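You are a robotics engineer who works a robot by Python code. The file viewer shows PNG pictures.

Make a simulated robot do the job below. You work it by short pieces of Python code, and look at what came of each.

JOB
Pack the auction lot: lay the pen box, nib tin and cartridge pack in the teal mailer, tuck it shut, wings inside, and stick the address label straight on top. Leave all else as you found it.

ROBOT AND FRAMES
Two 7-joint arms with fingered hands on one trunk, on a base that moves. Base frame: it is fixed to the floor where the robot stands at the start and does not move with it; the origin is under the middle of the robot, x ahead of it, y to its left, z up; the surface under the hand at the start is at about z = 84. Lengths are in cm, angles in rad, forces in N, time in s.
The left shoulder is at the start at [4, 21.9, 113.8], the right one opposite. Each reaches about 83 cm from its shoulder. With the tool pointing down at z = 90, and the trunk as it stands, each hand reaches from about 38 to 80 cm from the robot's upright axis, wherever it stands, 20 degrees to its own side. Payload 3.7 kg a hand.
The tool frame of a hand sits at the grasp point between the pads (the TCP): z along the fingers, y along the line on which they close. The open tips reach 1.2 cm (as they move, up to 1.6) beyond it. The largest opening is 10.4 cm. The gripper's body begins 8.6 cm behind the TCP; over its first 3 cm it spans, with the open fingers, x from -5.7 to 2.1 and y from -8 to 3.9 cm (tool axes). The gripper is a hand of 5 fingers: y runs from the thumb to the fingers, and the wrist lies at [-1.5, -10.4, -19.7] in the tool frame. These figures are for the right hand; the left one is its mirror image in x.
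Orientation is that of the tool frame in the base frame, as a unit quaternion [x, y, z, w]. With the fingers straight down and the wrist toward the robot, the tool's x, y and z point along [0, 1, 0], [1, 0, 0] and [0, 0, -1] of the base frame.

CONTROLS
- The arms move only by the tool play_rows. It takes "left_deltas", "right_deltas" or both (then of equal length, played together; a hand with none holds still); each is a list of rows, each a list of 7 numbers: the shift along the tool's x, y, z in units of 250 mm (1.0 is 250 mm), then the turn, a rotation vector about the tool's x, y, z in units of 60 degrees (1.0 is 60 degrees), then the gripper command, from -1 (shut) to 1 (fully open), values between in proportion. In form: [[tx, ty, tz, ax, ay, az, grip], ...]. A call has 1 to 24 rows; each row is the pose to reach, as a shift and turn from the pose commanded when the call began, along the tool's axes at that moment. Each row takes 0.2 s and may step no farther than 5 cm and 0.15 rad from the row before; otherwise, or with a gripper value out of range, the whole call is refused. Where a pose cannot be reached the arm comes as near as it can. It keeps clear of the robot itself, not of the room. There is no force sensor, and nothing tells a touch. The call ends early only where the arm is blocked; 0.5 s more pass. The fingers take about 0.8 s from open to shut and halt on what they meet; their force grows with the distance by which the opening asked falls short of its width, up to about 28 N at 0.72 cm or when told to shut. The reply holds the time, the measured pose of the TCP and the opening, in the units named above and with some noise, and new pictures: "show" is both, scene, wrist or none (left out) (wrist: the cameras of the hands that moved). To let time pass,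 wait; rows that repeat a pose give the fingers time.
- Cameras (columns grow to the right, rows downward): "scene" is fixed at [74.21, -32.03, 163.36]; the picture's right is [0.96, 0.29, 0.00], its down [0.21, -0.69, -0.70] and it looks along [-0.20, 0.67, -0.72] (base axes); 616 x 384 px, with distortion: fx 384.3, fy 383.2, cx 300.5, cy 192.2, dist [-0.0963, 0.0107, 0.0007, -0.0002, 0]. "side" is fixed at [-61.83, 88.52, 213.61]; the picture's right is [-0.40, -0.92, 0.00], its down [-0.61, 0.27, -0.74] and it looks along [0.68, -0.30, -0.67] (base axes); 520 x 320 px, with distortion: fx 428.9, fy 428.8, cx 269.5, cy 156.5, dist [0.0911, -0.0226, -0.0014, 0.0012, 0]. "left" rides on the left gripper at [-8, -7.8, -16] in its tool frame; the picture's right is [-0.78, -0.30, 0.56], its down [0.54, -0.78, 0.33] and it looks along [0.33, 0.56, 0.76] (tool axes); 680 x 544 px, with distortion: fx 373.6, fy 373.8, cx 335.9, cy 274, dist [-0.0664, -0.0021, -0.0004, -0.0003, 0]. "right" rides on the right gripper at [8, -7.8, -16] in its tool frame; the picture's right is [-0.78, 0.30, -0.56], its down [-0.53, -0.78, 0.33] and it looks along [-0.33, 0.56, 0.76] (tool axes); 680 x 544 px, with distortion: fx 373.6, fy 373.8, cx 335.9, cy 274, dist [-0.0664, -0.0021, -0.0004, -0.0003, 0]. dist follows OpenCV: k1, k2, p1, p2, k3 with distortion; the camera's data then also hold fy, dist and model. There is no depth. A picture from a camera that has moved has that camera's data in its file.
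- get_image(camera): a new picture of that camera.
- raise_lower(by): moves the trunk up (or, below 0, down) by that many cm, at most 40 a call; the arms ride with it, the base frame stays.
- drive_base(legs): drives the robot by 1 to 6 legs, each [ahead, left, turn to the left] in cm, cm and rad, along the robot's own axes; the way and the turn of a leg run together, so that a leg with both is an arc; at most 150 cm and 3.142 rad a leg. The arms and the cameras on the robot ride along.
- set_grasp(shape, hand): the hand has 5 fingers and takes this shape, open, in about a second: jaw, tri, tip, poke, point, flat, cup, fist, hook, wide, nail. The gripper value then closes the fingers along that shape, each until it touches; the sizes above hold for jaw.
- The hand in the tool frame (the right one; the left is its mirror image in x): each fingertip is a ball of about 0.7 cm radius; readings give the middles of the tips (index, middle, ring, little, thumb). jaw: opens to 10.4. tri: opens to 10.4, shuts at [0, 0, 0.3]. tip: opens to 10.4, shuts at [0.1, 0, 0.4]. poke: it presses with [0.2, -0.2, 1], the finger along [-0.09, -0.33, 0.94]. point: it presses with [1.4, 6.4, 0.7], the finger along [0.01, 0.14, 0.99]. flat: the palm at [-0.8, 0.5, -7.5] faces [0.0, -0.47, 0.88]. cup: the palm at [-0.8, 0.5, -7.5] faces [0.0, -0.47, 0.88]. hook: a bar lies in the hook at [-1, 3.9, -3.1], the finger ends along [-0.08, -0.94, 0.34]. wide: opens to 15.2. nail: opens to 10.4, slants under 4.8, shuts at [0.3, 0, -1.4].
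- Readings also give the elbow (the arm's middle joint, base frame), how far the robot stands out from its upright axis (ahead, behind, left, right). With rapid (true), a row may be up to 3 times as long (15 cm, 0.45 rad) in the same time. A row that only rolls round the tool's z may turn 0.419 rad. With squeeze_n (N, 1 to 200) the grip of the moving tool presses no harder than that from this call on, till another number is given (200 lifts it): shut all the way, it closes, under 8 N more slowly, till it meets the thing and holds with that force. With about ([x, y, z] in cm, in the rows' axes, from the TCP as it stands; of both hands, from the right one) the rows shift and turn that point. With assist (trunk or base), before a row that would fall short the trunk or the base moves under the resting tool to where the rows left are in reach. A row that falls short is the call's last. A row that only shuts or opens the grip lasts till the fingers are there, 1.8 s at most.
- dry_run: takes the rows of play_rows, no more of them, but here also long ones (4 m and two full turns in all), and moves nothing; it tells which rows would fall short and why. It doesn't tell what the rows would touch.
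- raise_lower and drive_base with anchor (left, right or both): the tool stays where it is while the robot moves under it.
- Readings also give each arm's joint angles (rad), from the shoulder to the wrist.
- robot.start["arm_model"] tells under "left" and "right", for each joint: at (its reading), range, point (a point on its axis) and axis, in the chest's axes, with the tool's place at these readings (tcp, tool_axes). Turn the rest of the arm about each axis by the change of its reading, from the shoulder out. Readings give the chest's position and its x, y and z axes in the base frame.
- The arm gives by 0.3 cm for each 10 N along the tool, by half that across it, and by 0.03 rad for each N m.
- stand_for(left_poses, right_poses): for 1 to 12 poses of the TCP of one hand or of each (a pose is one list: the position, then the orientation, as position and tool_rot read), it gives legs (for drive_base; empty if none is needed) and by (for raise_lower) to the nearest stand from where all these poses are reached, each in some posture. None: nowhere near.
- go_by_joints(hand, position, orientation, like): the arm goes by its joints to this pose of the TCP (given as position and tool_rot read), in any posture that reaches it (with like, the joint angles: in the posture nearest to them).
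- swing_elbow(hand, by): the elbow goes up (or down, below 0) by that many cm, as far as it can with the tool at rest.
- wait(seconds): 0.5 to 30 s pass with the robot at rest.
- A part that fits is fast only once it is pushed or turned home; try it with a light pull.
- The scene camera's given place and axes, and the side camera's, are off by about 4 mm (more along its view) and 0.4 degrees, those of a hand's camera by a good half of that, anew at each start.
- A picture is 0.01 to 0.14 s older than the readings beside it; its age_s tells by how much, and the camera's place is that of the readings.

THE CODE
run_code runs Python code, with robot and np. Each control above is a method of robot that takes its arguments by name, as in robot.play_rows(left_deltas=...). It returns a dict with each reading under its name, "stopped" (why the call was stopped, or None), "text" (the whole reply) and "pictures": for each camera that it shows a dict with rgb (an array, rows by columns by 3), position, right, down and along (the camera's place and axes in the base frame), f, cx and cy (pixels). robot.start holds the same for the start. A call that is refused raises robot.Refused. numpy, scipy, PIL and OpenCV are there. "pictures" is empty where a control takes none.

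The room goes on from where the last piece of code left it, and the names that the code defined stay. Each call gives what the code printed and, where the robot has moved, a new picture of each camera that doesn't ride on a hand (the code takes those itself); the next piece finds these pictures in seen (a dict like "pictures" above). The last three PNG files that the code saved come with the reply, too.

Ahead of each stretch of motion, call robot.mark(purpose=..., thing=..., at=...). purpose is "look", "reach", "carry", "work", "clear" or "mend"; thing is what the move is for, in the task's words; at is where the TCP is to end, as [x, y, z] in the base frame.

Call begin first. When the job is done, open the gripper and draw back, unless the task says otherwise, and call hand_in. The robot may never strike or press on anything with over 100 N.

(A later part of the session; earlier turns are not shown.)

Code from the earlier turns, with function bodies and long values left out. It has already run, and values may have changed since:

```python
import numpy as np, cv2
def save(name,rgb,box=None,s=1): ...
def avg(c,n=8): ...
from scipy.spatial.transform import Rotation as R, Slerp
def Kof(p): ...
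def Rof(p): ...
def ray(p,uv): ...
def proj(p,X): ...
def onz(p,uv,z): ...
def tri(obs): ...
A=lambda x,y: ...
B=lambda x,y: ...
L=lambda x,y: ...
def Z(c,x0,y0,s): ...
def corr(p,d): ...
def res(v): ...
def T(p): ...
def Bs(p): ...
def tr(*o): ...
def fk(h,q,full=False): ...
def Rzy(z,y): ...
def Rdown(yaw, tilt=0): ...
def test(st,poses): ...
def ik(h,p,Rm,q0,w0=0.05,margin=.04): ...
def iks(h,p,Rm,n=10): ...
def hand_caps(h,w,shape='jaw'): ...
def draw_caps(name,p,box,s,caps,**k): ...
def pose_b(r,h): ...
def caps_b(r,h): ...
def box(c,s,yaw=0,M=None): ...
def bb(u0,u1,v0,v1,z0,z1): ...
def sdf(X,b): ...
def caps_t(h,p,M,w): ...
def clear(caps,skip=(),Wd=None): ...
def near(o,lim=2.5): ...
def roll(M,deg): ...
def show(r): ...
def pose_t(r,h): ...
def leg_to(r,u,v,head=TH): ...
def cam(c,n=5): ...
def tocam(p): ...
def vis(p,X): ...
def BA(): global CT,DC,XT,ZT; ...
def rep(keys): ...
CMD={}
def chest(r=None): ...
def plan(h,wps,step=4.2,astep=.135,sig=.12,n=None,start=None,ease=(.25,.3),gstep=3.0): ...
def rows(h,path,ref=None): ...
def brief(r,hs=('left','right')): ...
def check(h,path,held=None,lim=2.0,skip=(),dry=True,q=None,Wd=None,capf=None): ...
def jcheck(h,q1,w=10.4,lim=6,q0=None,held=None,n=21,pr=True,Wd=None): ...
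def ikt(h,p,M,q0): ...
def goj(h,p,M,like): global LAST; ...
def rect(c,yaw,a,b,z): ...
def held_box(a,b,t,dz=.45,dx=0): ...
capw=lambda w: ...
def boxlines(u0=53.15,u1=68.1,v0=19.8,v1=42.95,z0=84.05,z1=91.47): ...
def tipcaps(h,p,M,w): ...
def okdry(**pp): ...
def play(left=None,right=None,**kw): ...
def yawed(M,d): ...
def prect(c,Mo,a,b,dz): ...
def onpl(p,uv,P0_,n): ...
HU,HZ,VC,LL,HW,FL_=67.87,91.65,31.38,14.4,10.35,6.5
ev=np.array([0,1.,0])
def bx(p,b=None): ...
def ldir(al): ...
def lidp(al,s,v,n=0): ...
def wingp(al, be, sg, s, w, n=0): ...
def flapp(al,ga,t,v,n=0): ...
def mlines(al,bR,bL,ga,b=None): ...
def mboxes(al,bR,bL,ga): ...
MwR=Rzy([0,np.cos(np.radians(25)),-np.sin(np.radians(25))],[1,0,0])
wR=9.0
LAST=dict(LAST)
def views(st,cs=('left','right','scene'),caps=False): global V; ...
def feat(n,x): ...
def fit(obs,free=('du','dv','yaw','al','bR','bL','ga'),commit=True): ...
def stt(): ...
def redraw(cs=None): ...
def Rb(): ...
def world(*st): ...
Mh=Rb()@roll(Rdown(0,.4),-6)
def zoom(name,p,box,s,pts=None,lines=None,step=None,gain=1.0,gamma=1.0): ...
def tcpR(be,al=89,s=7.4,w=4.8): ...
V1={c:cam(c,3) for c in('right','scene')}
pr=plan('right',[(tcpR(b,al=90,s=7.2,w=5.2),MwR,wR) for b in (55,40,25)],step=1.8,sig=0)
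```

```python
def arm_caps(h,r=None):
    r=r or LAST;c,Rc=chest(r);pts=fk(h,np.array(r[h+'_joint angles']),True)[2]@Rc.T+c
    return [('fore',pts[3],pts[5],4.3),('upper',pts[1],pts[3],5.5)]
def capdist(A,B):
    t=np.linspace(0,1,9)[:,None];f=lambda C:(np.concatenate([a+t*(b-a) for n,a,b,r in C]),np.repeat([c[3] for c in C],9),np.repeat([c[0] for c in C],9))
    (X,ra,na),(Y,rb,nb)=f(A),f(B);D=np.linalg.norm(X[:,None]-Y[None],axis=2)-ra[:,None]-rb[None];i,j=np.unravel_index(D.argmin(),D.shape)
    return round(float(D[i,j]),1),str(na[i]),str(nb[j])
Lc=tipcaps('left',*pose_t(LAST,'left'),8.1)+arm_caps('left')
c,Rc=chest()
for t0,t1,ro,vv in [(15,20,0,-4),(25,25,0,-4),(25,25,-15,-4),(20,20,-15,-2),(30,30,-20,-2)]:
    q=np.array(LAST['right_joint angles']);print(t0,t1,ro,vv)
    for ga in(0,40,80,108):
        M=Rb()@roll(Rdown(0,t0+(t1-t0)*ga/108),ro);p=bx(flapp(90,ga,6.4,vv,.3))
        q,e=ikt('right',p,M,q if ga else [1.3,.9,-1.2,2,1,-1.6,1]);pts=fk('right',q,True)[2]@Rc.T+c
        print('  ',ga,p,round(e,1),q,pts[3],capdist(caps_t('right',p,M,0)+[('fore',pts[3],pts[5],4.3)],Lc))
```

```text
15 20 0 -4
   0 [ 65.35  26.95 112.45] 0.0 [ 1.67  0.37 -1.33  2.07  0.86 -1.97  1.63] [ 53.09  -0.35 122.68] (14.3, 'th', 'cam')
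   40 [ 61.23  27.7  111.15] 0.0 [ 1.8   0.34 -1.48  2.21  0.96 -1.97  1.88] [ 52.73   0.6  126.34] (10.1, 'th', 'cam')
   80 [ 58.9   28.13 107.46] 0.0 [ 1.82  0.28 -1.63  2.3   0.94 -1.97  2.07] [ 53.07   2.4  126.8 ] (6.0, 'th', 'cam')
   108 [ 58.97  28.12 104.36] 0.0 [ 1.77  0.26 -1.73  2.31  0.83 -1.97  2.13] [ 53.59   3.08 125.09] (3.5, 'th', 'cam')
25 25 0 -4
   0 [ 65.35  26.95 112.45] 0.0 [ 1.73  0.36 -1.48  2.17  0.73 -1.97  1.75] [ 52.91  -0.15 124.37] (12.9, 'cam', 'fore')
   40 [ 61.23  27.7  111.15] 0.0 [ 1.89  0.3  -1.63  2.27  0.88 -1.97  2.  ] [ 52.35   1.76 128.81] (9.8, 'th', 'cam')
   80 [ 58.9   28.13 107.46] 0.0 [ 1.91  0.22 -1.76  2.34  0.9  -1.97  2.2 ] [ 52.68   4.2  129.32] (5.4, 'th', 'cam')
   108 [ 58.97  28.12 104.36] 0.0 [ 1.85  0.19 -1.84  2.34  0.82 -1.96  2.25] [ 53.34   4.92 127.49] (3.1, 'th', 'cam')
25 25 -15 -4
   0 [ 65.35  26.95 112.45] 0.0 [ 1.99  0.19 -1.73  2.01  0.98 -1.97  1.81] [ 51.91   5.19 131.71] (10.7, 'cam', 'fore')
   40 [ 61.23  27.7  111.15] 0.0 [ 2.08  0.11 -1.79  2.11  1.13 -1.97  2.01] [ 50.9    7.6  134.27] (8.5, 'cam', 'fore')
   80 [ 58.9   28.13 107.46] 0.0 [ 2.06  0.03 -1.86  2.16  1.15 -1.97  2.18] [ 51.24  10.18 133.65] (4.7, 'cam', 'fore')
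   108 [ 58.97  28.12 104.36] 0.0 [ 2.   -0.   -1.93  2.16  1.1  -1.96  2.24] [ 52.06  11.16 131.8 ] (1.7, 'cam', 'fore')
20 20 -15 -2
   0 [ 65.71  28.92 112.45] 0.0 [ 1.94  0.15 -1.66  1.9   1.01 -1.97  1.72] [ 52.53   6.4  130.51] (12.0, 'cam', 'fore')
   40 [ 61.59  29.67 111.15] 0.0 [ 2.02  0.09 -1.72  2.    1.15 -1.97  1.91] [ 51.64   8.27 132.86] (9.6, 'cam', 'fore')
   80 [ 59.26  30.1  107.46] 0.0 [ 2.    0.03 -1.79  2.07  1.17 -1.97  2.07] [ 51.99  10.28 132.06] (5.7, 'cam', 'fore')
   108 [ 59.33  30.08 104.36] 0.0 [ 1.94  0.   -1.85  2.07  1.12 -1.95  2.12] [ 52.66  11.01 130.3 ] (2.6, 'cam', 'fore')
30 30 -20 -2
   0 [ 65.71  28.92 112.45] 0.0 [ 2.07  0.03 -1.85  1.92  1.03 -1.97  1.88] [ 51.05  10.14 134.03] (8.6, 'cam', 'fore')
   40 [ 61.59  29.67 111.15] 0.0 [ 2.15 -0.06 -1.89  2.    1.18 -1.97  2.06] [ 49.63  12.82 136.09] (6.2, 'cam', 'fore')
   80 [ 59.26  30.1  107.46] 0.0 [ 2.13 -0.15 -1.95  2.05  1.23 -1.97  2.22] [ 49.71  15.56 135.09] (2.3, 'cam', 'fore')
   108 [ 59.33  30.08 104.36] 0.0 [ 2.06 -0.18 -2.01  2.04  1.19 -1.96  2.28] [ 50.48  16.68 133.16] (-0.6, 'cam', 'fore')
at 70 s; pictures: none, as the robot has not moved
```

```python
def Ry(d): return R.from_euler('y',d,degrees=True).as_matrix()
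def Mc(sg,rho=0,inc=48,yaw=20):
    # C-grasp: index behind the lid, thumb on the wing's outer face; rho: hand turned forward with the lid
    a=np.radians(yaw);i=np.radians(inc)
    y=np.array([np.cos(a),-sg*np.sin(a),0]);z=np.cos(i)*np.array([-np.sin(a),-sg*np.cos(a),0])+[0,0,-np.sin(i)]
    return Rb()@Ry(-rho)@Rzy(z,y)
wC=3.9
TIPS={'left':(np.array([-.12,wC/2+.65,.33]),np.array([0,-wC/2-.72,.28])),'right':(np.array([.58,wC/2+.65,.37]),np.array([0,-wC/2-.72,.28]))}
def cpose(h,al,be,rho=0,st=10.,gap=0.,M=None,tips=None):
    sg=1 if h=='left' else -1;M=Mc(sg,rho) if M is None else M;ix,th=tips or TIPS[h]
    e,ni=ldir(al);b=np.radians(be);no=np.sin(b)*sg*ev-np.cos(b)*ni
    e,ni,no=Rb()@e,Rb()@ni,Rb()@no;C_=bx(lidp(al,0,sg*HW))
    A_=np.array([-ni,no,e]);rhs=np.array([.85+gap-(-ni)@(M@ix-C_),.87-no@(M@th-C_),st-e@(M@th-C_)])
    return np.linalg.solve(A_,rhs),M
def evalp(h,p,M,w,q0,stand,Wd,capf,skip=()):
    c=np.array(stand);q,e=ik(h,np.array(p)-c,M,q0);pts=fk(h,q,True)[2]+c
    cp=capf(h,p,M,w)+[('fore',pts[3],pts[5],4.3),('upper',pts[1],pts[3],5.5)]
    print('  ',h,p,'e',round(e,1),q,'elb',pts[3],near(clear(cp,skip,Wd),1.5));return q,cp
for u0 in(7,):
    sdn=(u0,31.3,118.75)
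    print('press');MhR=Rb()@roll(Rdown(0,2),10);phR=bx([60.8,30.3,85.2])
    qR,Rp=evalp('right',phR,MhR,8,[1,.5,-1.3,1.8,.5,-1.4,1.3],sdn,world(),caps_t)
    print('flap');q=[1.4,.6,-1.3,1.7,1,-1.5,1.2]
    for ga in(0,50,108):
        M=Rb()@roll(Rdown(0,22),-12);q,cp=evalp('left',bx(flapp(90,ga,6.4,6,.3)),M,0,q,sdn,world(90,67,0,ga),tipcaps);print(capdist(cp,Rp))
    print('wing')
    for be in(0,45,90,128):
        M=Mc(1);p=bx(wingp(88,be,1,7.5,4.7,.87))-M@TIPS['left'][1];q,cp=evalp('left',p,M,wC,q,sdn,world(88,67,be,50),tipcaps);print(capdist(cp,Rp))
    print('lower');qR=[1.2,1,-1.2,1.7,1.5,-.8,.8]
    for al in(90,65,42,30):
        rho=(90-al)*.5
        p,M=cpose('left',al,98,rho);q,cp=evalp('left',p,M,wC,q,sdn,world(al,98,98,50),tipcaps)
        p,M=cpose('right',al,98,rho);qR,cr=evalp('right',p,M,wC,qR,sdn,world(al,98,98,50),caps_t);print(capdist(cp,cr))
    print('label')
    evalp('right',np.array([69,-26,91.4]),Rzy([1,0,-.27],[0,0,-1]),2,[.66,1.2,-.98,1.2,-1.69,.59,.06],sdn,world(0,90,90,90),caps_t)
```

```text
press
   right [58.62 31.15 85.2 ] e 0.0 [ 0.96  0.32 -1.3   1.7   0.35 -1.44  1.51] elb [ 36.4    0.97 101.69] {'table': (-0.2, 'th'), 'back': (0.6, 'f2'), 'tin': (0.8, 'f3'), 'front': (1.0, 'th'), 'lid': (1.2, 'f3'), 'pack': (1.4, 'th')}
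flap
   left [ 67.14  36.79 112.45] e 0.0 [ 1.47  0.61 -1.2   1.75  0.82 -1.12  1.03] elb [ 37.92  69.51 116.85] {'flap': (-0.6, 'th')}
(14.6, 'th', 'cam')
   left [ 62.21  37.69 110.39] e 0.0 [ 1.41  0.71 -1.19  1.98  0.76 -1.18  1.15] elb [ 35.99  72.15 115.59] {'flap': (-0.4, 'th')}
(9.9, 'th', 'cam')
   left [ 60.77  37.95 104.36] e 0.0 [ 1.27  0.75 -1.24  2.06  0.59 -1.12  1.23] elb [ 34.52  73.16 112.39] {'flap': (-0.8, 'f0')}
(4.7, 'th', 'cam')
wing
   left [71.46 44.45 99.38] e 0.0 [ 1.26  0.32 -0.66  0.55  1.61 -1.36 -0.28] elb [ 40.39  61.78 111.1 ] {'wingL': (0.0, 'th'), 'wingL2': (0.6, 'th')}
(15.8, 'th', 'palm')
   left [67.81 44.35 99.26] e 0.0 [ 1.1   0.45 -0.64  0.94  1.61 -1.34 -0.09] elb [ 37.49  65.82 107.22] {'wingL': (-0.0, 'th'), 'wingL2': (0.6, 'th')}
(13.6, 'th', 'cam')
   left [65.3  41.68 99.19] e 0.0 [ 1.02  0.49 -0.65  1.15  1.59 -1.29  0.05] elb [ 36.12  66.78 105.41] {'lid': (-0.7, 'f0'), 'wingL': (-0.0, 'th'), 'wingL2': (0.1, 'f0')}
(10.3, 'th', 'cam')
   left [65.2  38.57 99.21] e 0.0 [ 1.03  0.44 -0.68  1.18  1.55 -1.25  0.11] elb [ 36.66  65.47 105.15] {'lid': (-0.7, 'c0'), 'wingL': (-0.6, 'c0'), 'wingL2': (-0.6, 'c0'), 'flap': (1.1, 'palm')}
(8.3, 'th', 'palm')
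lower
   left [ 66.08  40.97 101.86] e 0.0 [ 1.09  0.46 -0.66  1.12  1.58 -1.32  0.08] elb [ 37.24  66.05 106.91] {'lid': (-0.0, 'f0'), 'wingL': (-0.0, 'th'), 'wingL2': (0.1, 'th')}
   right [ 62.65  21.41 101.86] e 0.0 [ 1.23  0.84 -1.2   1.66  1.5  -0.78  0.8 ] elb [ 32.44 -13.17 111.93] {'wingR': (-0.2, 'th'), 'lid': (-0.1, 'f0'), 'wingR2': (-0.1, 'th')}
(15.5, 'f0', 'f0')
   left [62.29 41.68 99.8 ] e 0.0 [ 0.84  0.6  -0.57  1.48  1.56 -1.12  0.04] elb [ 31.98  70.05 102.37] {'lid': (-0.0, 'f0'), 'wingL': (-0.0, 'th'), 'wingL2': (0.0, 'th')}
   right [58.79 22.11 99.83] e 0.0 [ 1.06  0.94 -1.15  1.94  1.08 -0.64  1.01] elb [ 28.94 -15.33 109.56] {'wingR': (-0.2, 'th'), 'lid': (-0.1, 'f0'), 'wingR2': (-0.1, 'th')}
(15.6, 'f0', 'f0')
   left [60.07 42.12 96.86] e 0.0 [ 0.62  0.66 -0.49  1.64  1.56 -0.94 -0.14] elb [27.29 71.61 99.06] {'lid': (-0.0, 'f0'), 'wingL': (-0.0, 'th'), 'wingL2': (-0.0, 'th')}
   right [56.5  22.49 96.86] e 0.0 [ 0.79  0.95 -1.03  2.07  0.63 -0.56  1.13] elb [ 25.69 -15.66 105.52] {'lid': (-0.2, 'f1'), 'wingR': (-0.2, 'th'), 'wingR2': (-0.2, 'th')}
(15.6, 'f0', 'f0')
   left [59.45 42.27 95.15] e 0.0 [ 0.52  0.65 -0.44  1.67  1.59 -0.85 -0.29] elb [25.15 71.59 97.45] {'lid': (-0.0, 'f0'), 'wingL': (-0.0, 'th'), 'wingL2': (-0.0, 'th'), 'visepen': (0.8, 'wrist')}
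   right [55.85 22.58 95.13] e 0.0 [ 0.64  0.93 -0.96  2.09  0.42 -0.51  1.16] elb [ 23.86 -15.3  103.14] {'lid': (-0.3, 'f1'), 'wingR': (-0.2, 'th'), 'wingR2': (-0.2, 'th'), 'sideR': (1.3, 'th')}
(15.7, 'f0', 'f0')
label
   right [ 69.  -26.   91.4] e 0.0 [ 0.93  1.1  -0.95  1.03 -1.71  0.81 -0.2 ] elb [ 24.2  -18.43 110.23] {'disp': (1.0, 'th'), 'wood': (1.1, 'f0')}
at 70 s; pictures: none, as the robot has not moved
```

```python
robot.mark(purpose='reach',thing='tuck flap of the mailer',at=Bs(bx(flapp(90,0,8,6))).tolist())
lg=leg_to(LAST,8.5,31.3,LAST['robot x, y, heading'][2]);print(lg)
r=robot.drive_base(legs=[lg],anchor='both');LAST=r;brief(r);print(T(r['chest position']),r['stands out'])
MfL=Rb()@roll(Rdown(0,22),-12)
pfl=bx(flapp(92,0,6.5,6,0))
pl=plan('left',[(CMD['left'][0]+[-.3,0,9],Mh,7.2),(bx([58.5,39,106]),MfL,4),(bx([61.5,38,116]),MfL,2.5),(pfl+[0,0,3.2],MfL,2.5)],sig=.9)
check('left',pl,lim=3,Wd=world(),capf=tipcaps)
MhR=Rb()@roll(Rdown(0,2),10);phR=bx([60.75,30.3,85.1])
pr=plan('right',[(bx([55.5,14,101]),MwR,8.5),(bx([57,23,101.5]),Rb()@roll(Rdown(0,6),25),8),(bx([59.8,30.3,98]),MhR,8),(phR+[0,0,1.5],MhR,8),(phR,MhR,8,.35)],sig=.7)
check('right',pr,lim=3,Wd=world())
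def paircheck(pl,pr,fl=tipcaps,fr=caps_t):
    n=max(len(pl),len(pr));print('pair',[capdist(fl('left',*pl[min(i,len(pl)-1)]),fr('right',*pr[min(i,len(pr)-1)]))[0] for i in range(n)])
paircheck(pl,pr)
```

```text
[-10.400477287512762, 0.07141783735009005, 0.0]
t 73.2 stopped: None
left [59.4  35.08 85.51] err [-0.05  0.01  0.61] rot err [ 0.04 -0.42 -0.28] w 8.25 elbow [ 38.93  67.31 109.7 ] q [1.216, 0.515, -1.595, 1.761, 0.613, -1.112, 1.342]
   tips [[64.07, 34.3, 85.16], [59.08, 36.46, 90.11], [59.07, 38.23, 90.87], [59.12, 39.49, 91.28], [54.58, 35.73, 85.14]]
right [56.06 15.66 98.26] err [-0.23  0.41  0.04] rot err [ 0.31 -0.04  0.04] w 8.99 elbow [ 21.64 -19.23 109.56] q [0.641, 1.182, -0.925, 1.929, 1.913, -0.311, 0.529]
   tips [[61.18, 16.31, 98.66], [61.35, 15.61, 97.18], [61.19, 14.64, 95.72], [61.24, 12.42, 94.99], [50.74, 15.91, 98.05]]
[  8.33  31.14 119.46] [56.9, 32.2, 41.7, 58.2]
left 12 rows; ik err 0.0 q end [ 1.62  0.63 -1.32  1.77  0.91 -1.09  1.09] elbow [ 38.69  70.11 121.52] 
   near {'back': (0.5, 'f0', 0), 'lid': (0.7, 'f0', 0), 'table': (1.1, 'th', 0), 'front': (1.3, 'th', 0), 'pack': (1.3, 'th', 0), 'penbox': (1.5, 'th', 0), 'sideL': (1.6, 'c2', 0), 'flap': (2.0, 'th', 11)}
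   dry: every row is in reach
right 15 rows; ik err 0.0 q end [ 0.97  0.34 -1.35  1.74  0.34 -1.45  1.56] elbow [ 37.74   0.43 102.44] 
   near {'wingR': (-0.7, 'f3', 7), 'table': (-0.3, 'th', 14), 'wingR2': (0.5, 'f3', 8), 'back': (0.7, 'f2', 13), 'tin': (0.7, 'f2', 12), 'lid': (0.7, 'f1', 12), 'front': (0.9, 'th', 12), 'pack': (1.5, 'th', 12), 'penbox': (1.6, 'f1', 12), 'sideR': (2.3, 'palm', 14)}
   dry: every row is in reach
pair [11.9, 12.5, 13.6, 15.2, 15.6, 13.4, 10.5, 7.2, 6.3, 8.0, 10.4, 13.3, 15.3, 16.3, 16.5]
at 73 s; pictures: scene, side
```

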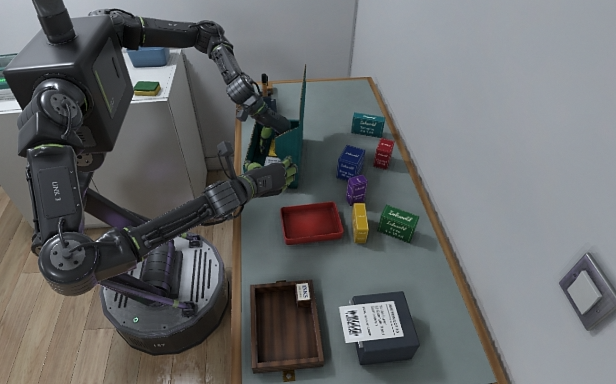

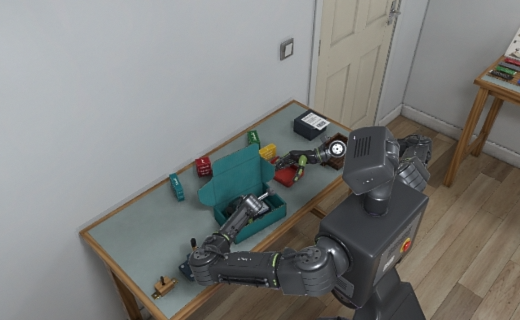

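```python
CMD['right']=pose_t(LAST,'right');CMD['left']=(pose_t(LAST,'left')[0]-[.2,-.1,.55],Mh)
views(stt(),cs=('right','scene'))
pl=plan('left',[(CMD['left'][0]+[-.3,0,9],Mh,7.2),(bx([58.5,39,106]),MfL,4),(bx([61.5,38,116]),MfL,2.5),(pfl+[0,0,3.2],MfL,2.5)],sig=.9)
pr=plan('right',[(bx([54,14,101]),MwR,8.0),(bx([54,24,101.5]),Rb()@roll(Rdown(0,6),25),7.5),(bx([58.8,31,98.5]),MhR,8),(bx([60.4,30.6,93]),MhR,8),(phR+[0,0,1.2],MhR,8)],sig=.7)
check('right',pr,lim=2,Wd=world(),dry=False);paircheck(pl,pr)
```

```text
right 15 rows; ik err 0.0 q end [ 0.97  0.34 -1.32  1.76  0.35 -1.48  1.54] elbow [ 37.82   0.48 102.53] 
   near {'back': (0.7, 'f2', 13), 'tin': (0.7, 'f2', 13), 'lid': (0.7, 'f2', 13), 'table': (0.9, 'th', 14), 'front': (0.9, 'th', 13), 'pack': (1.4, 'th', 14), 'wingR': (1.5, 'f3', 8), 'penbox': (1.6, 'f1', 13)}
pair [11.7, 12.6, 13.8, 15.6, 16.4, 14.4, 11.6, 8.7, 7.1, 7.8, 8.7, 11.0, 13.4, 15.2, 15.8]
at 73 s; pictures: a.png, b.png
```

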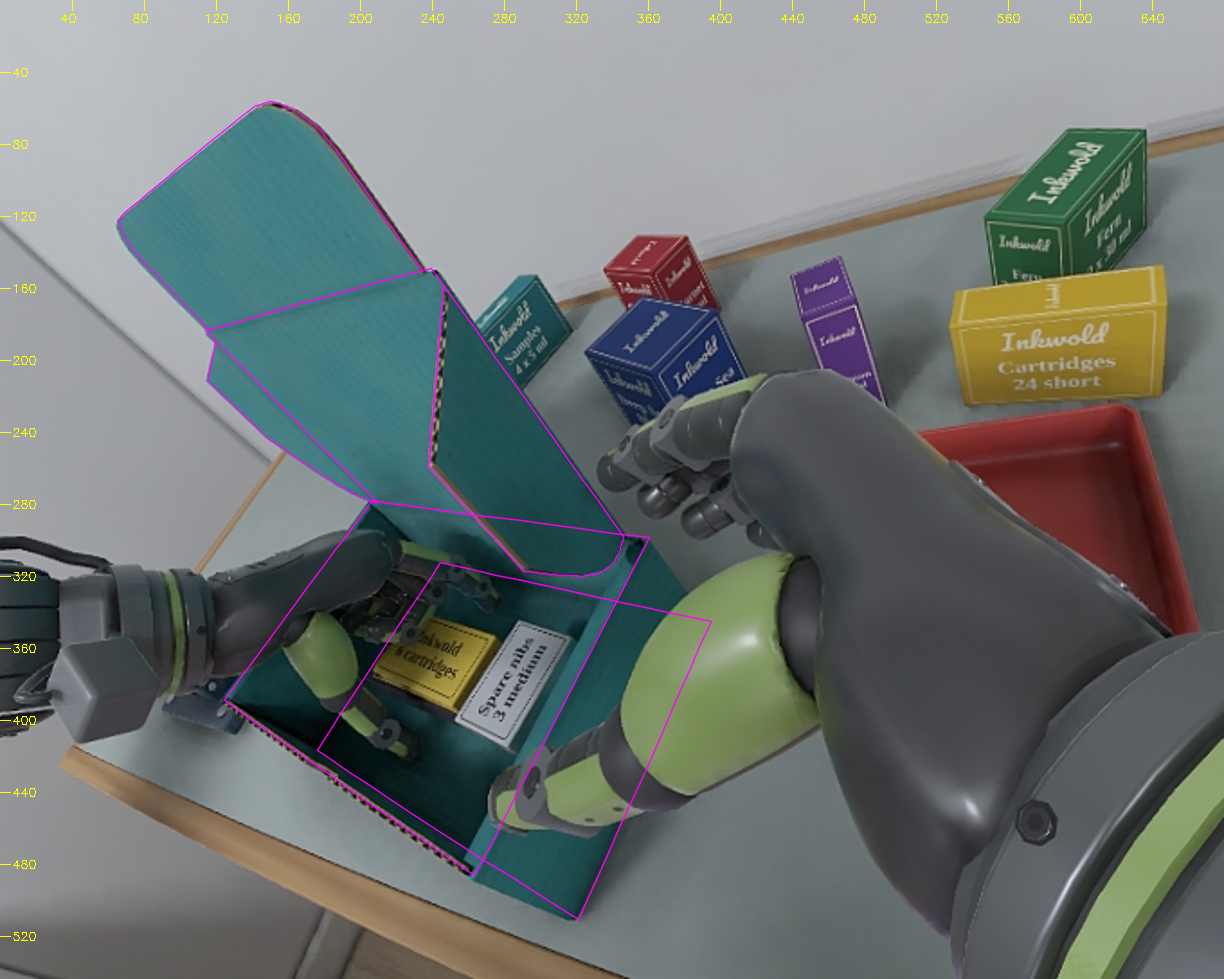

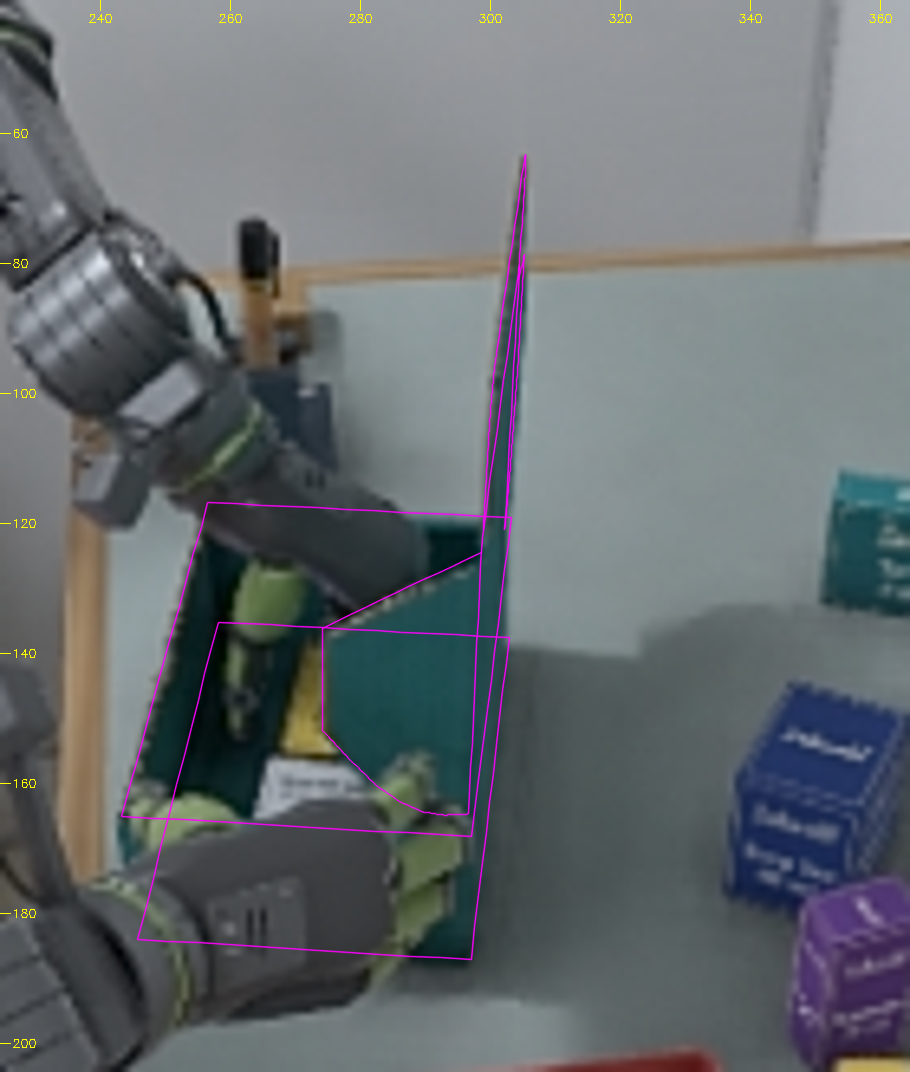

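```python
r=play(left=pl,right=pr)
print(r['left_fingertips'],r['right_fingertips'])
views(stt())
```

```text
t 77.2 stopped: None
left [ 67.48  36.5  116.25] err [-0.08 -0.22  0.51] rot err [ 0.   -0.23 -0.2 ] w 2.4 elbow [ 38.96  70.4  121.5 ] q [1.634, 0.616, -1.306, 1.772, 0.913, -1.112, 1.098]
   tips [[69.34, 36.14, 116.59], [65.82, 38.71, 120.09], [65.64, 40.42, 120.47], [65.63, 41.73, 120.91], [65.67, 36.81, 115.21]]
right [58.47 31.   86.36] err [-0.1  -0.16  0.06] rot err [ 0.03  0.18 -0.07] w 8.05 elbow [ 38.34  -0.09 103.82] q [1.011, 0.367, -1.367, 1.787, 0.382, -1.477, 1.587]
   tips [[63.23, 30.84, 86.17], [62.87, 29.13, 85.93], [62.67, 27.57, 85.99], [62.36, 25.79, 87.2], [53.83, 31.92, 85.95]]
[[0.07, 1.88, 0.39], [0.94, -0.43, -4.62], [2.44, -0.74, -5.49], [3.59, -0.81, -6.24], [0.03, -2.1, 0.27]] [[0.63, 4.7, 0.46], [-1.13, 4.65, 0.39], [-2.66, 4.73, 0.06], [-4.23, 4.79, -1.45], [0.02, -4.74, 0.27]]
at 77 s; pictures: scene, side, a.png, b.png, c.png
```

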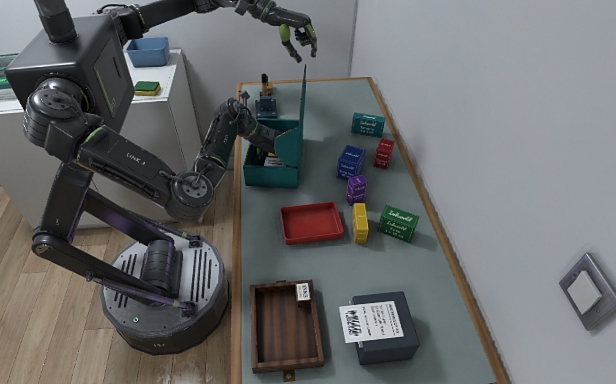

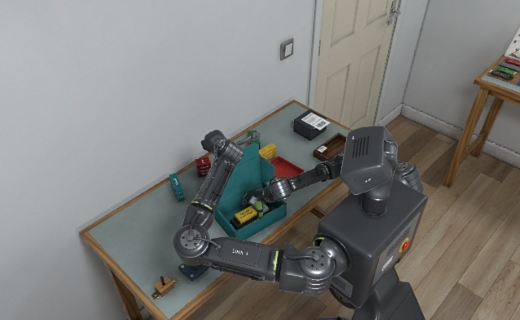

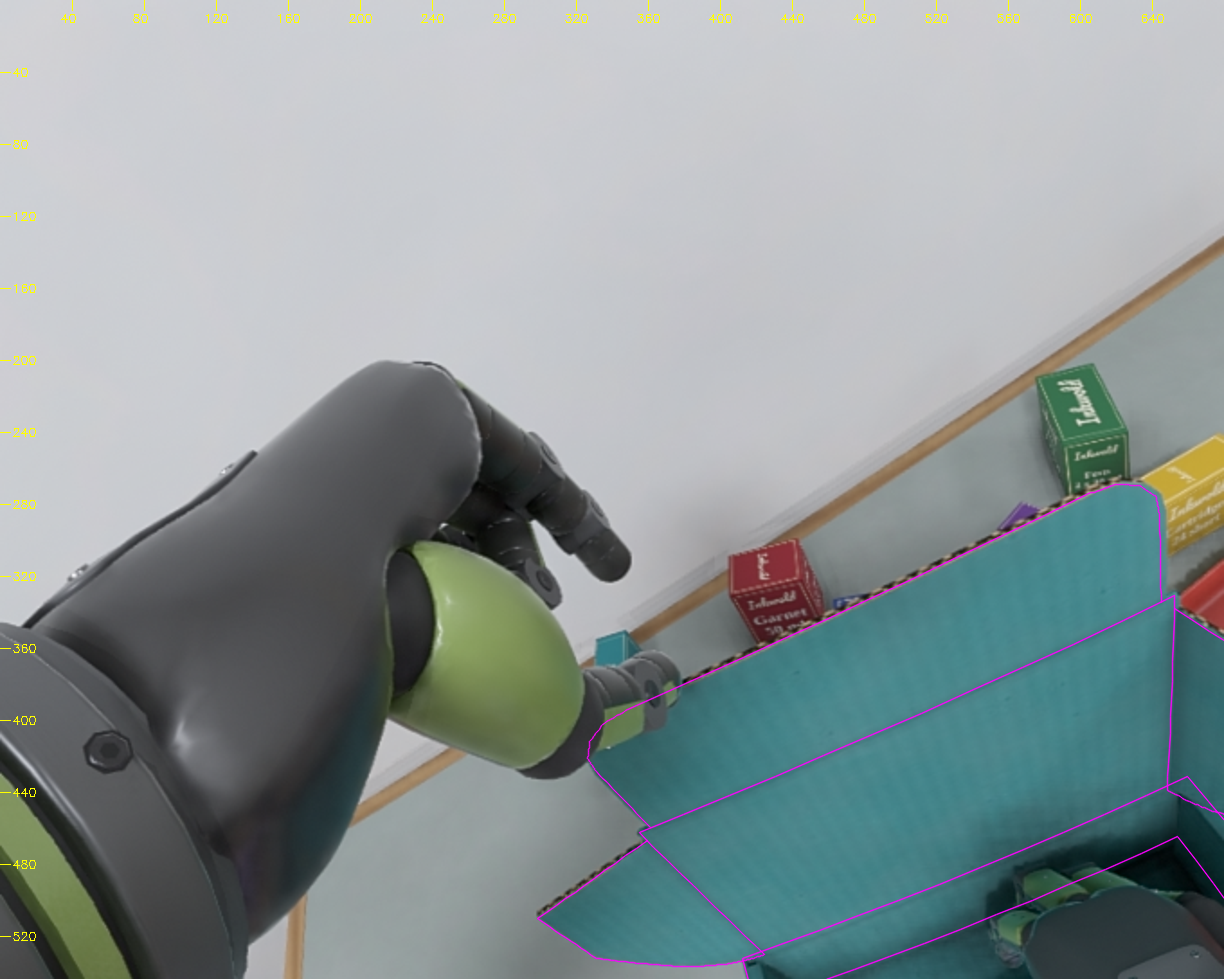

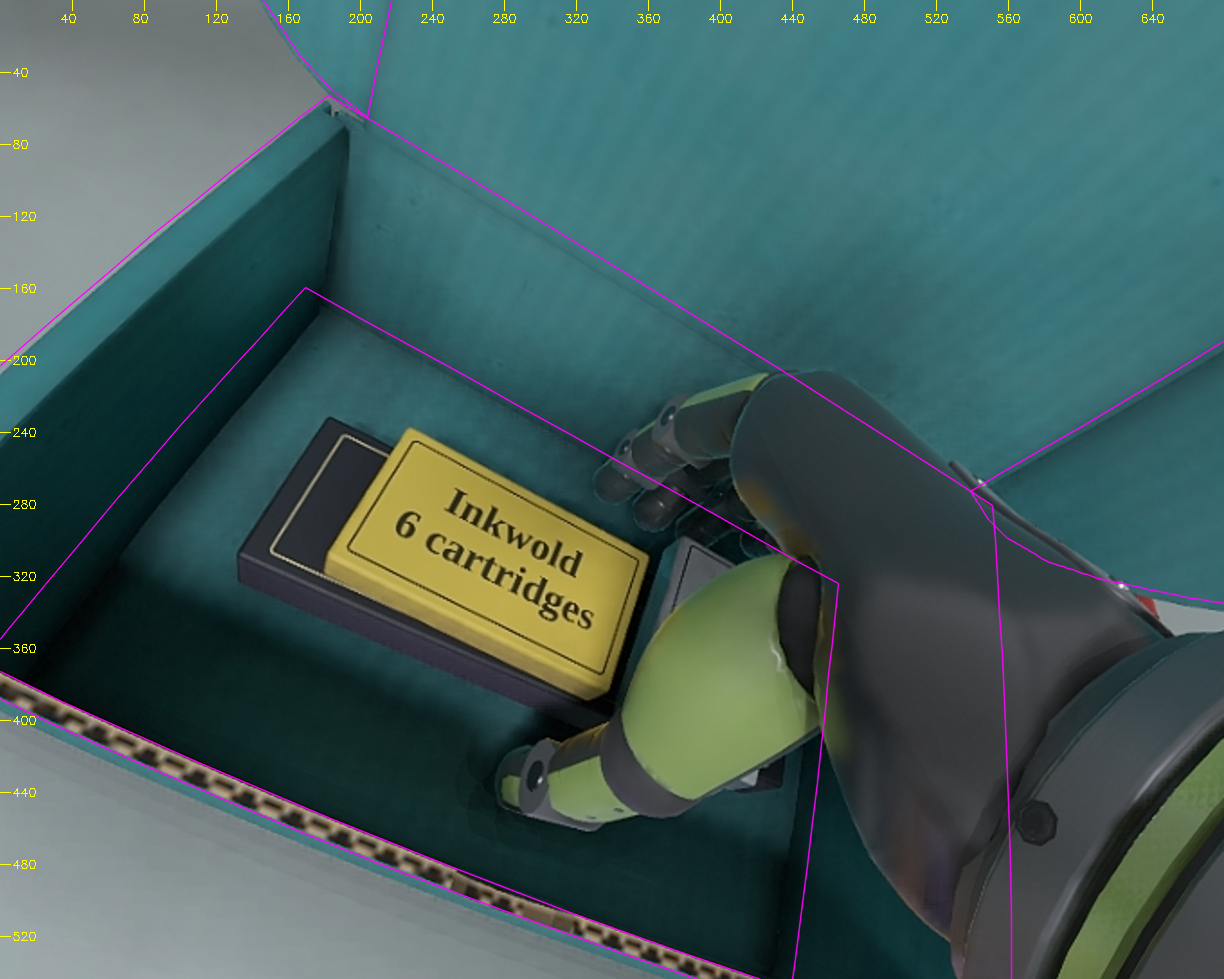

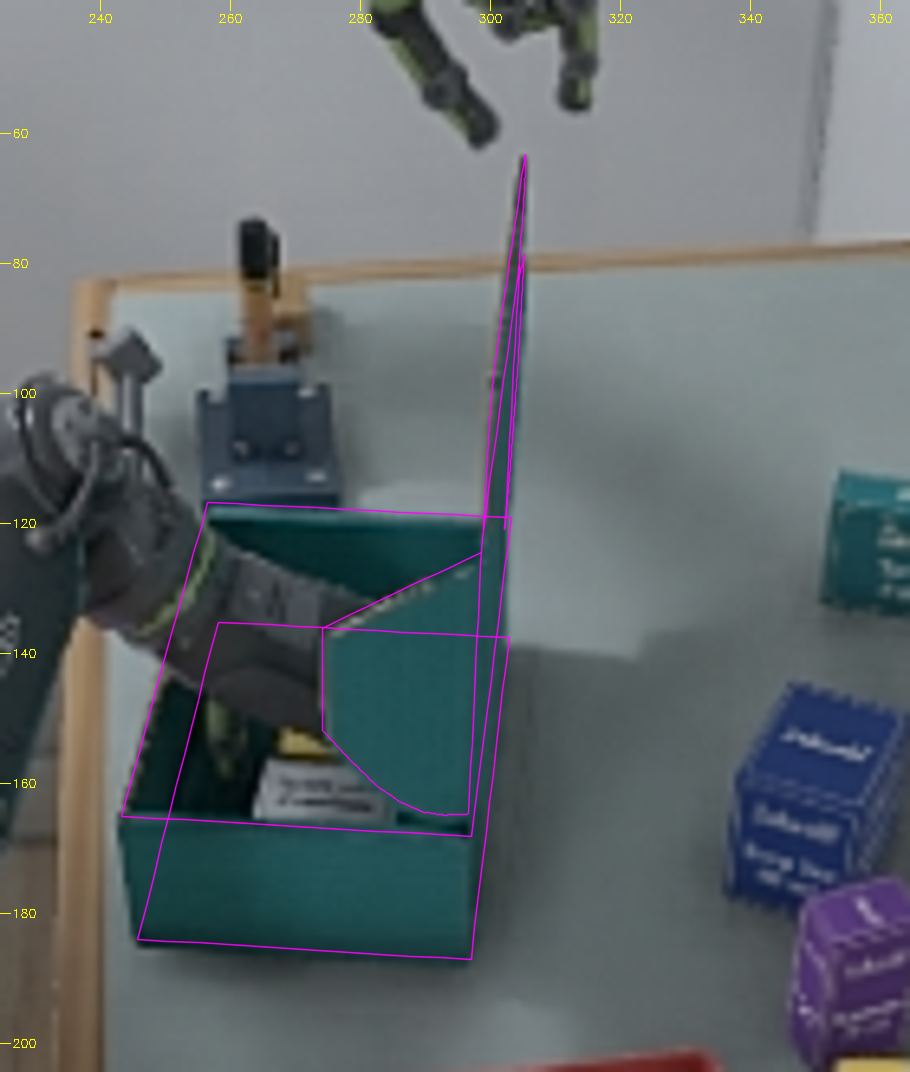

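```python
CMD['left']=(pose_t(LAST,'left')[0],MfL)
robot.mark(purpose='reach',thing='tuck flap of the mailer',at=Bs(bx(flapp(92,0,6,6))).tolist())
phR=CMD['right'][0]+[0,0,-1.32]
IXL=np.array([.05,.75,.36])
def fpose(ga,al=90,v=6):
    tl=22+18*ga/108;th=ga+(90-al)-tl;M=Rb()@roll(Rdown(0,tl),-12)
    ti=np.interp(th,[-24,0,25,50,70],[6.1,5.85,5.7,5.8,5.7])
    return bx(flapp(al,ga,ti,v,.82))-M@IXL,M
p,M=fpose(0,92)
pl=plan('left',[(p,M,2.0)],step=2.0)
pr=plan('right',[(phR,MhR,8)],step=.6,n=len(pl))
r=play(left=pl,right=pr)
r=play(left=[(p,M,0)],squeeze_n=20)
robot.mark(purpose='work',thing='tuck flap of the mailer',at=Bs(fpose(108)[0]).tolist())
pl=plan('left',[fpose(g,a) for g,a in((10,90),(22,89),(34,89),(46,89))],step=1.3,sig=0)
r=play(left=pl)
views((89,67,0,46),cs=('left','scene','side'))
```

```text
t 78.4 stopped: None
left [ 67.76  36.66 112.11] err [ 0.22 -0.08 -0.05] rot err [-0.05 -0.41 -0.26] w 2.2 elbow [ 38.76  71.   119.49] q [1.555, 0.639, -1.347, 1.806, 0.813, -1.051, 1.15]
   tips [[69.44, 36.28, 112.37], [66.09, 38.88, 115.94], [65.91, 40.59, 116.33], [65.93, 41.84, 116.61], [66.27, 36.87, 111.09]]
right [58.61 30.98 85.54] err [ 0.03 -0.17  0.56] rot err [ 0.09  0.08 -0.08] w 7.98 elbow [ 38.11  -0.05 103.95] q [1.009, 0.368, -1.393, 1.766, 0.374, -1.443, 1.602]
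   tips [[63.36, 30.82, 85.35], [62.95, 29.12, 85.1], [62.8, 27.56, 85.17], [62.49, 25.78, 86.39], [53.85, 31.81, 85.01]]
t 80.3 stopped: None
left [ 67.55  36.65 111.88] err [ 0.01 -0.09 -0.28] rot err [ 0.08 -0.15 -0.04] w 0.18 elbow [ 38.75  70.54 119.71] q [1.553, 0.635, -1.349, 1.805, 0.815, -1.054, 1.152]
   tips [[68.2, 36.21, 111.77], [65.63, 39.01, 116.28], [65.56, 40.71, 116.56], [65.66, 41.93, 116.94], [67.16, 36.68, 111.55]]
t 82.2 stopped: None
left [ 62.43  37.75 111.14] err [0.22 0.04 0.63] rot err [-0.34 -0.74 -0.2 ] w 0.19 elbow [ 35.98  74.16 116.94] q [1.445, 0.771, -1.325, 2.115, 0.541, -1.098, 1.335]
   tips [[63.04, 37.43, 111.22], [59.81, 40.38, 115.81], [59.74, 42.05, 115.93], [59.85, 43.3, 116.08], [62.09, 37.77, 110.76]]
at 82 s; pictures: scene, side, a.png, b.png, c.png
```

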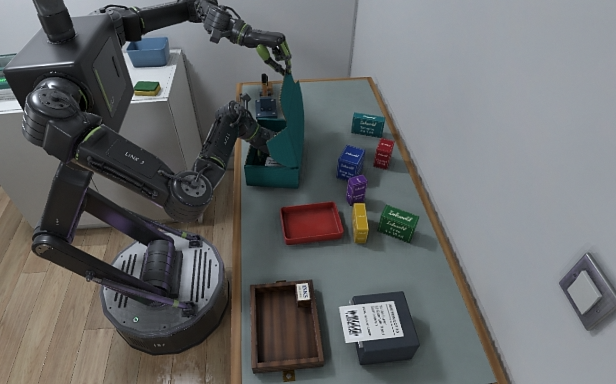

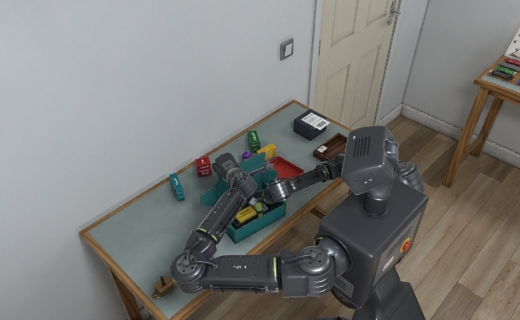

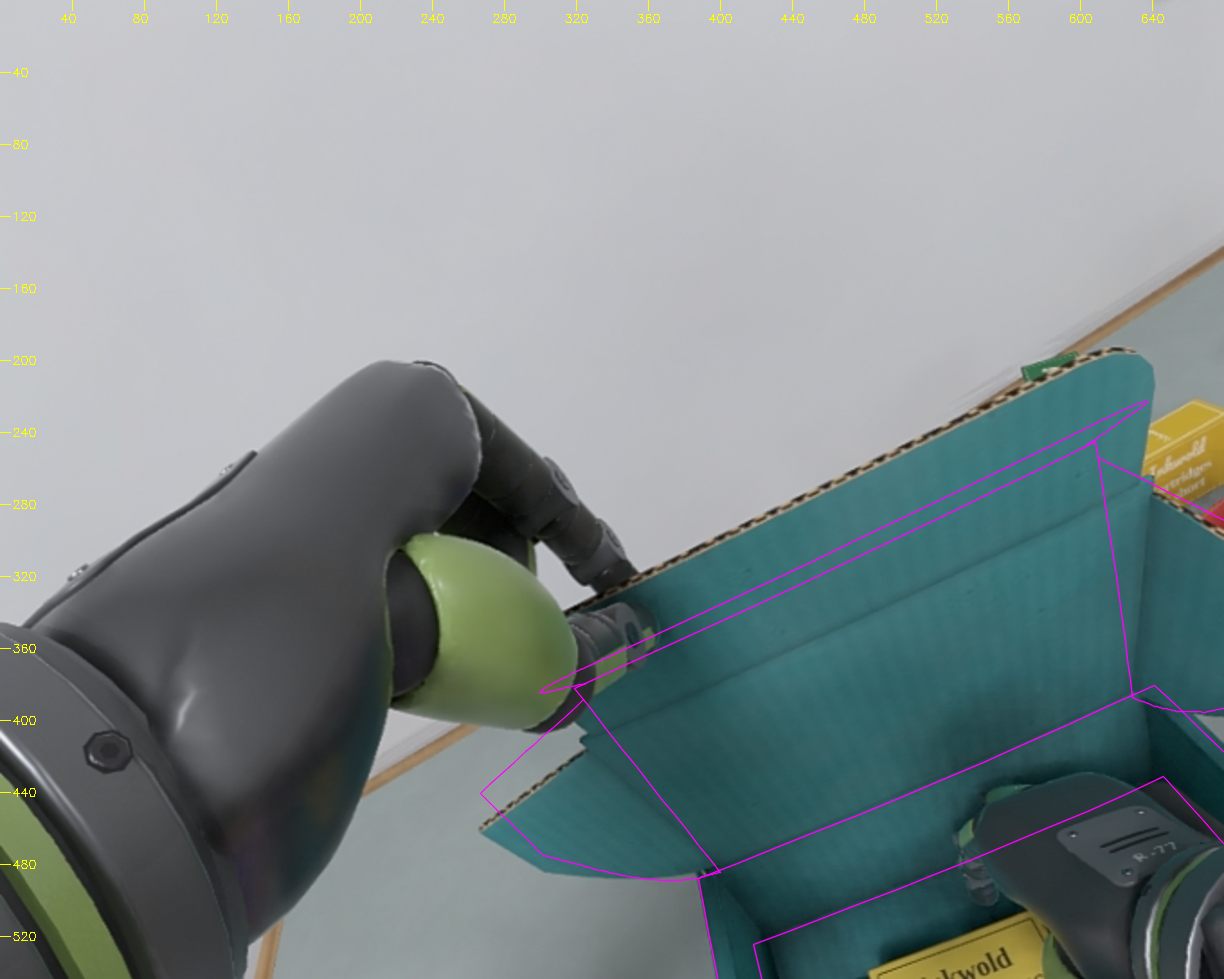

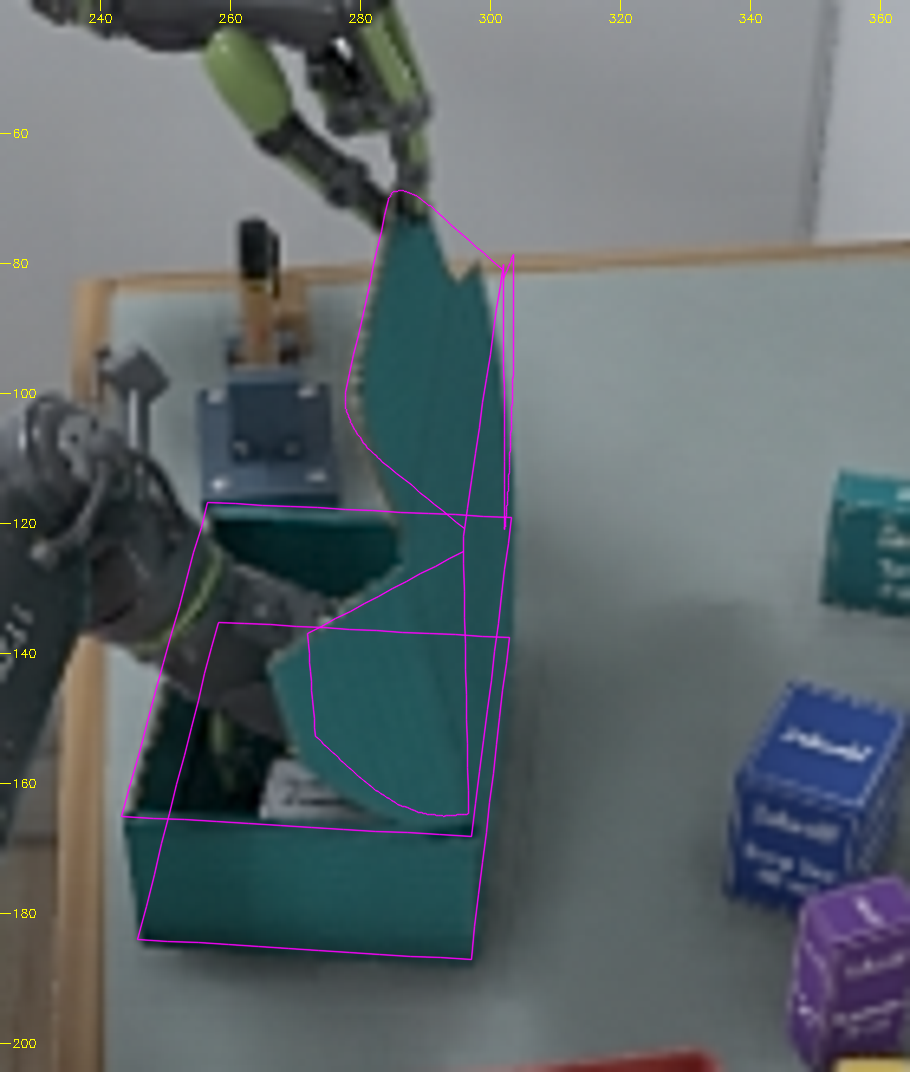

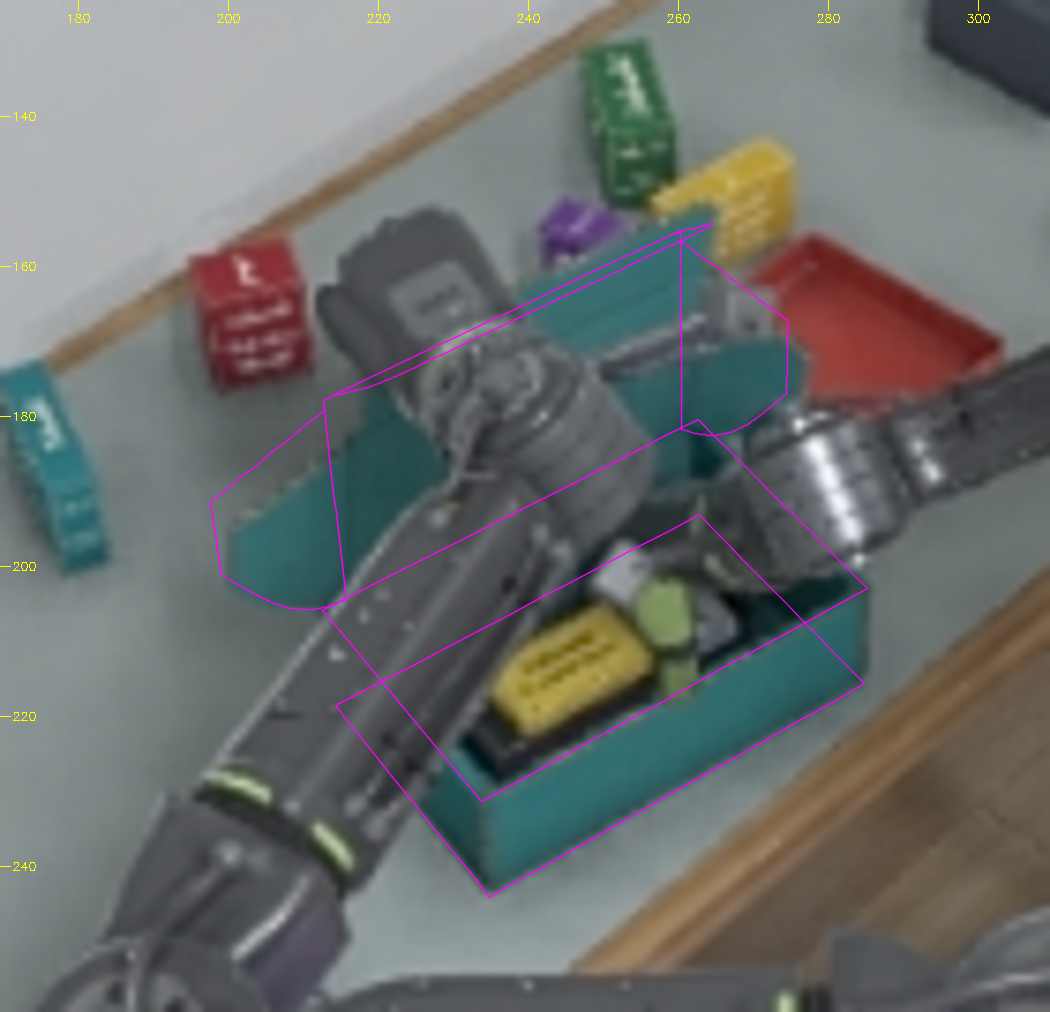

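```python
fit({'left':[('lidL',(578,739)),('wLt',(479,829)),('wLb',(546,872)),('BL',(699,877)),('lidR',(1153,475)),(('flap',6.5,-7.6),(1098,350)),(('flap',5.1,-9.75),(1153,370))],
     'scene':[('wLt',(478,262)),('wRt',(269,664)),('FR',(122,817))]},free=('al','ga','bR','yaw','du','dv'))
redraw()
print(LAST['left_fingertips'])
```

```text
{'du': -1.93, 'dv': 0.78, 'yaw': -10.75, 'al': 79.42, 'bR': 60.75, 'bL': 0.58, 'ga': 8.23} res mm [2.1 0.9 0.4 1.7 1.3 7.1 0.5 2.7 0.7 0.6]
[[-0.15, 0.61, 0.31], [0.88, -0.26, -5.89], [2.41, -0.52, -6.52], [3.6, -0.54, -6.97], [-0.01, -0.48, 0.17]]
at 82 s; pictures: a.png, b.png, c.png
```

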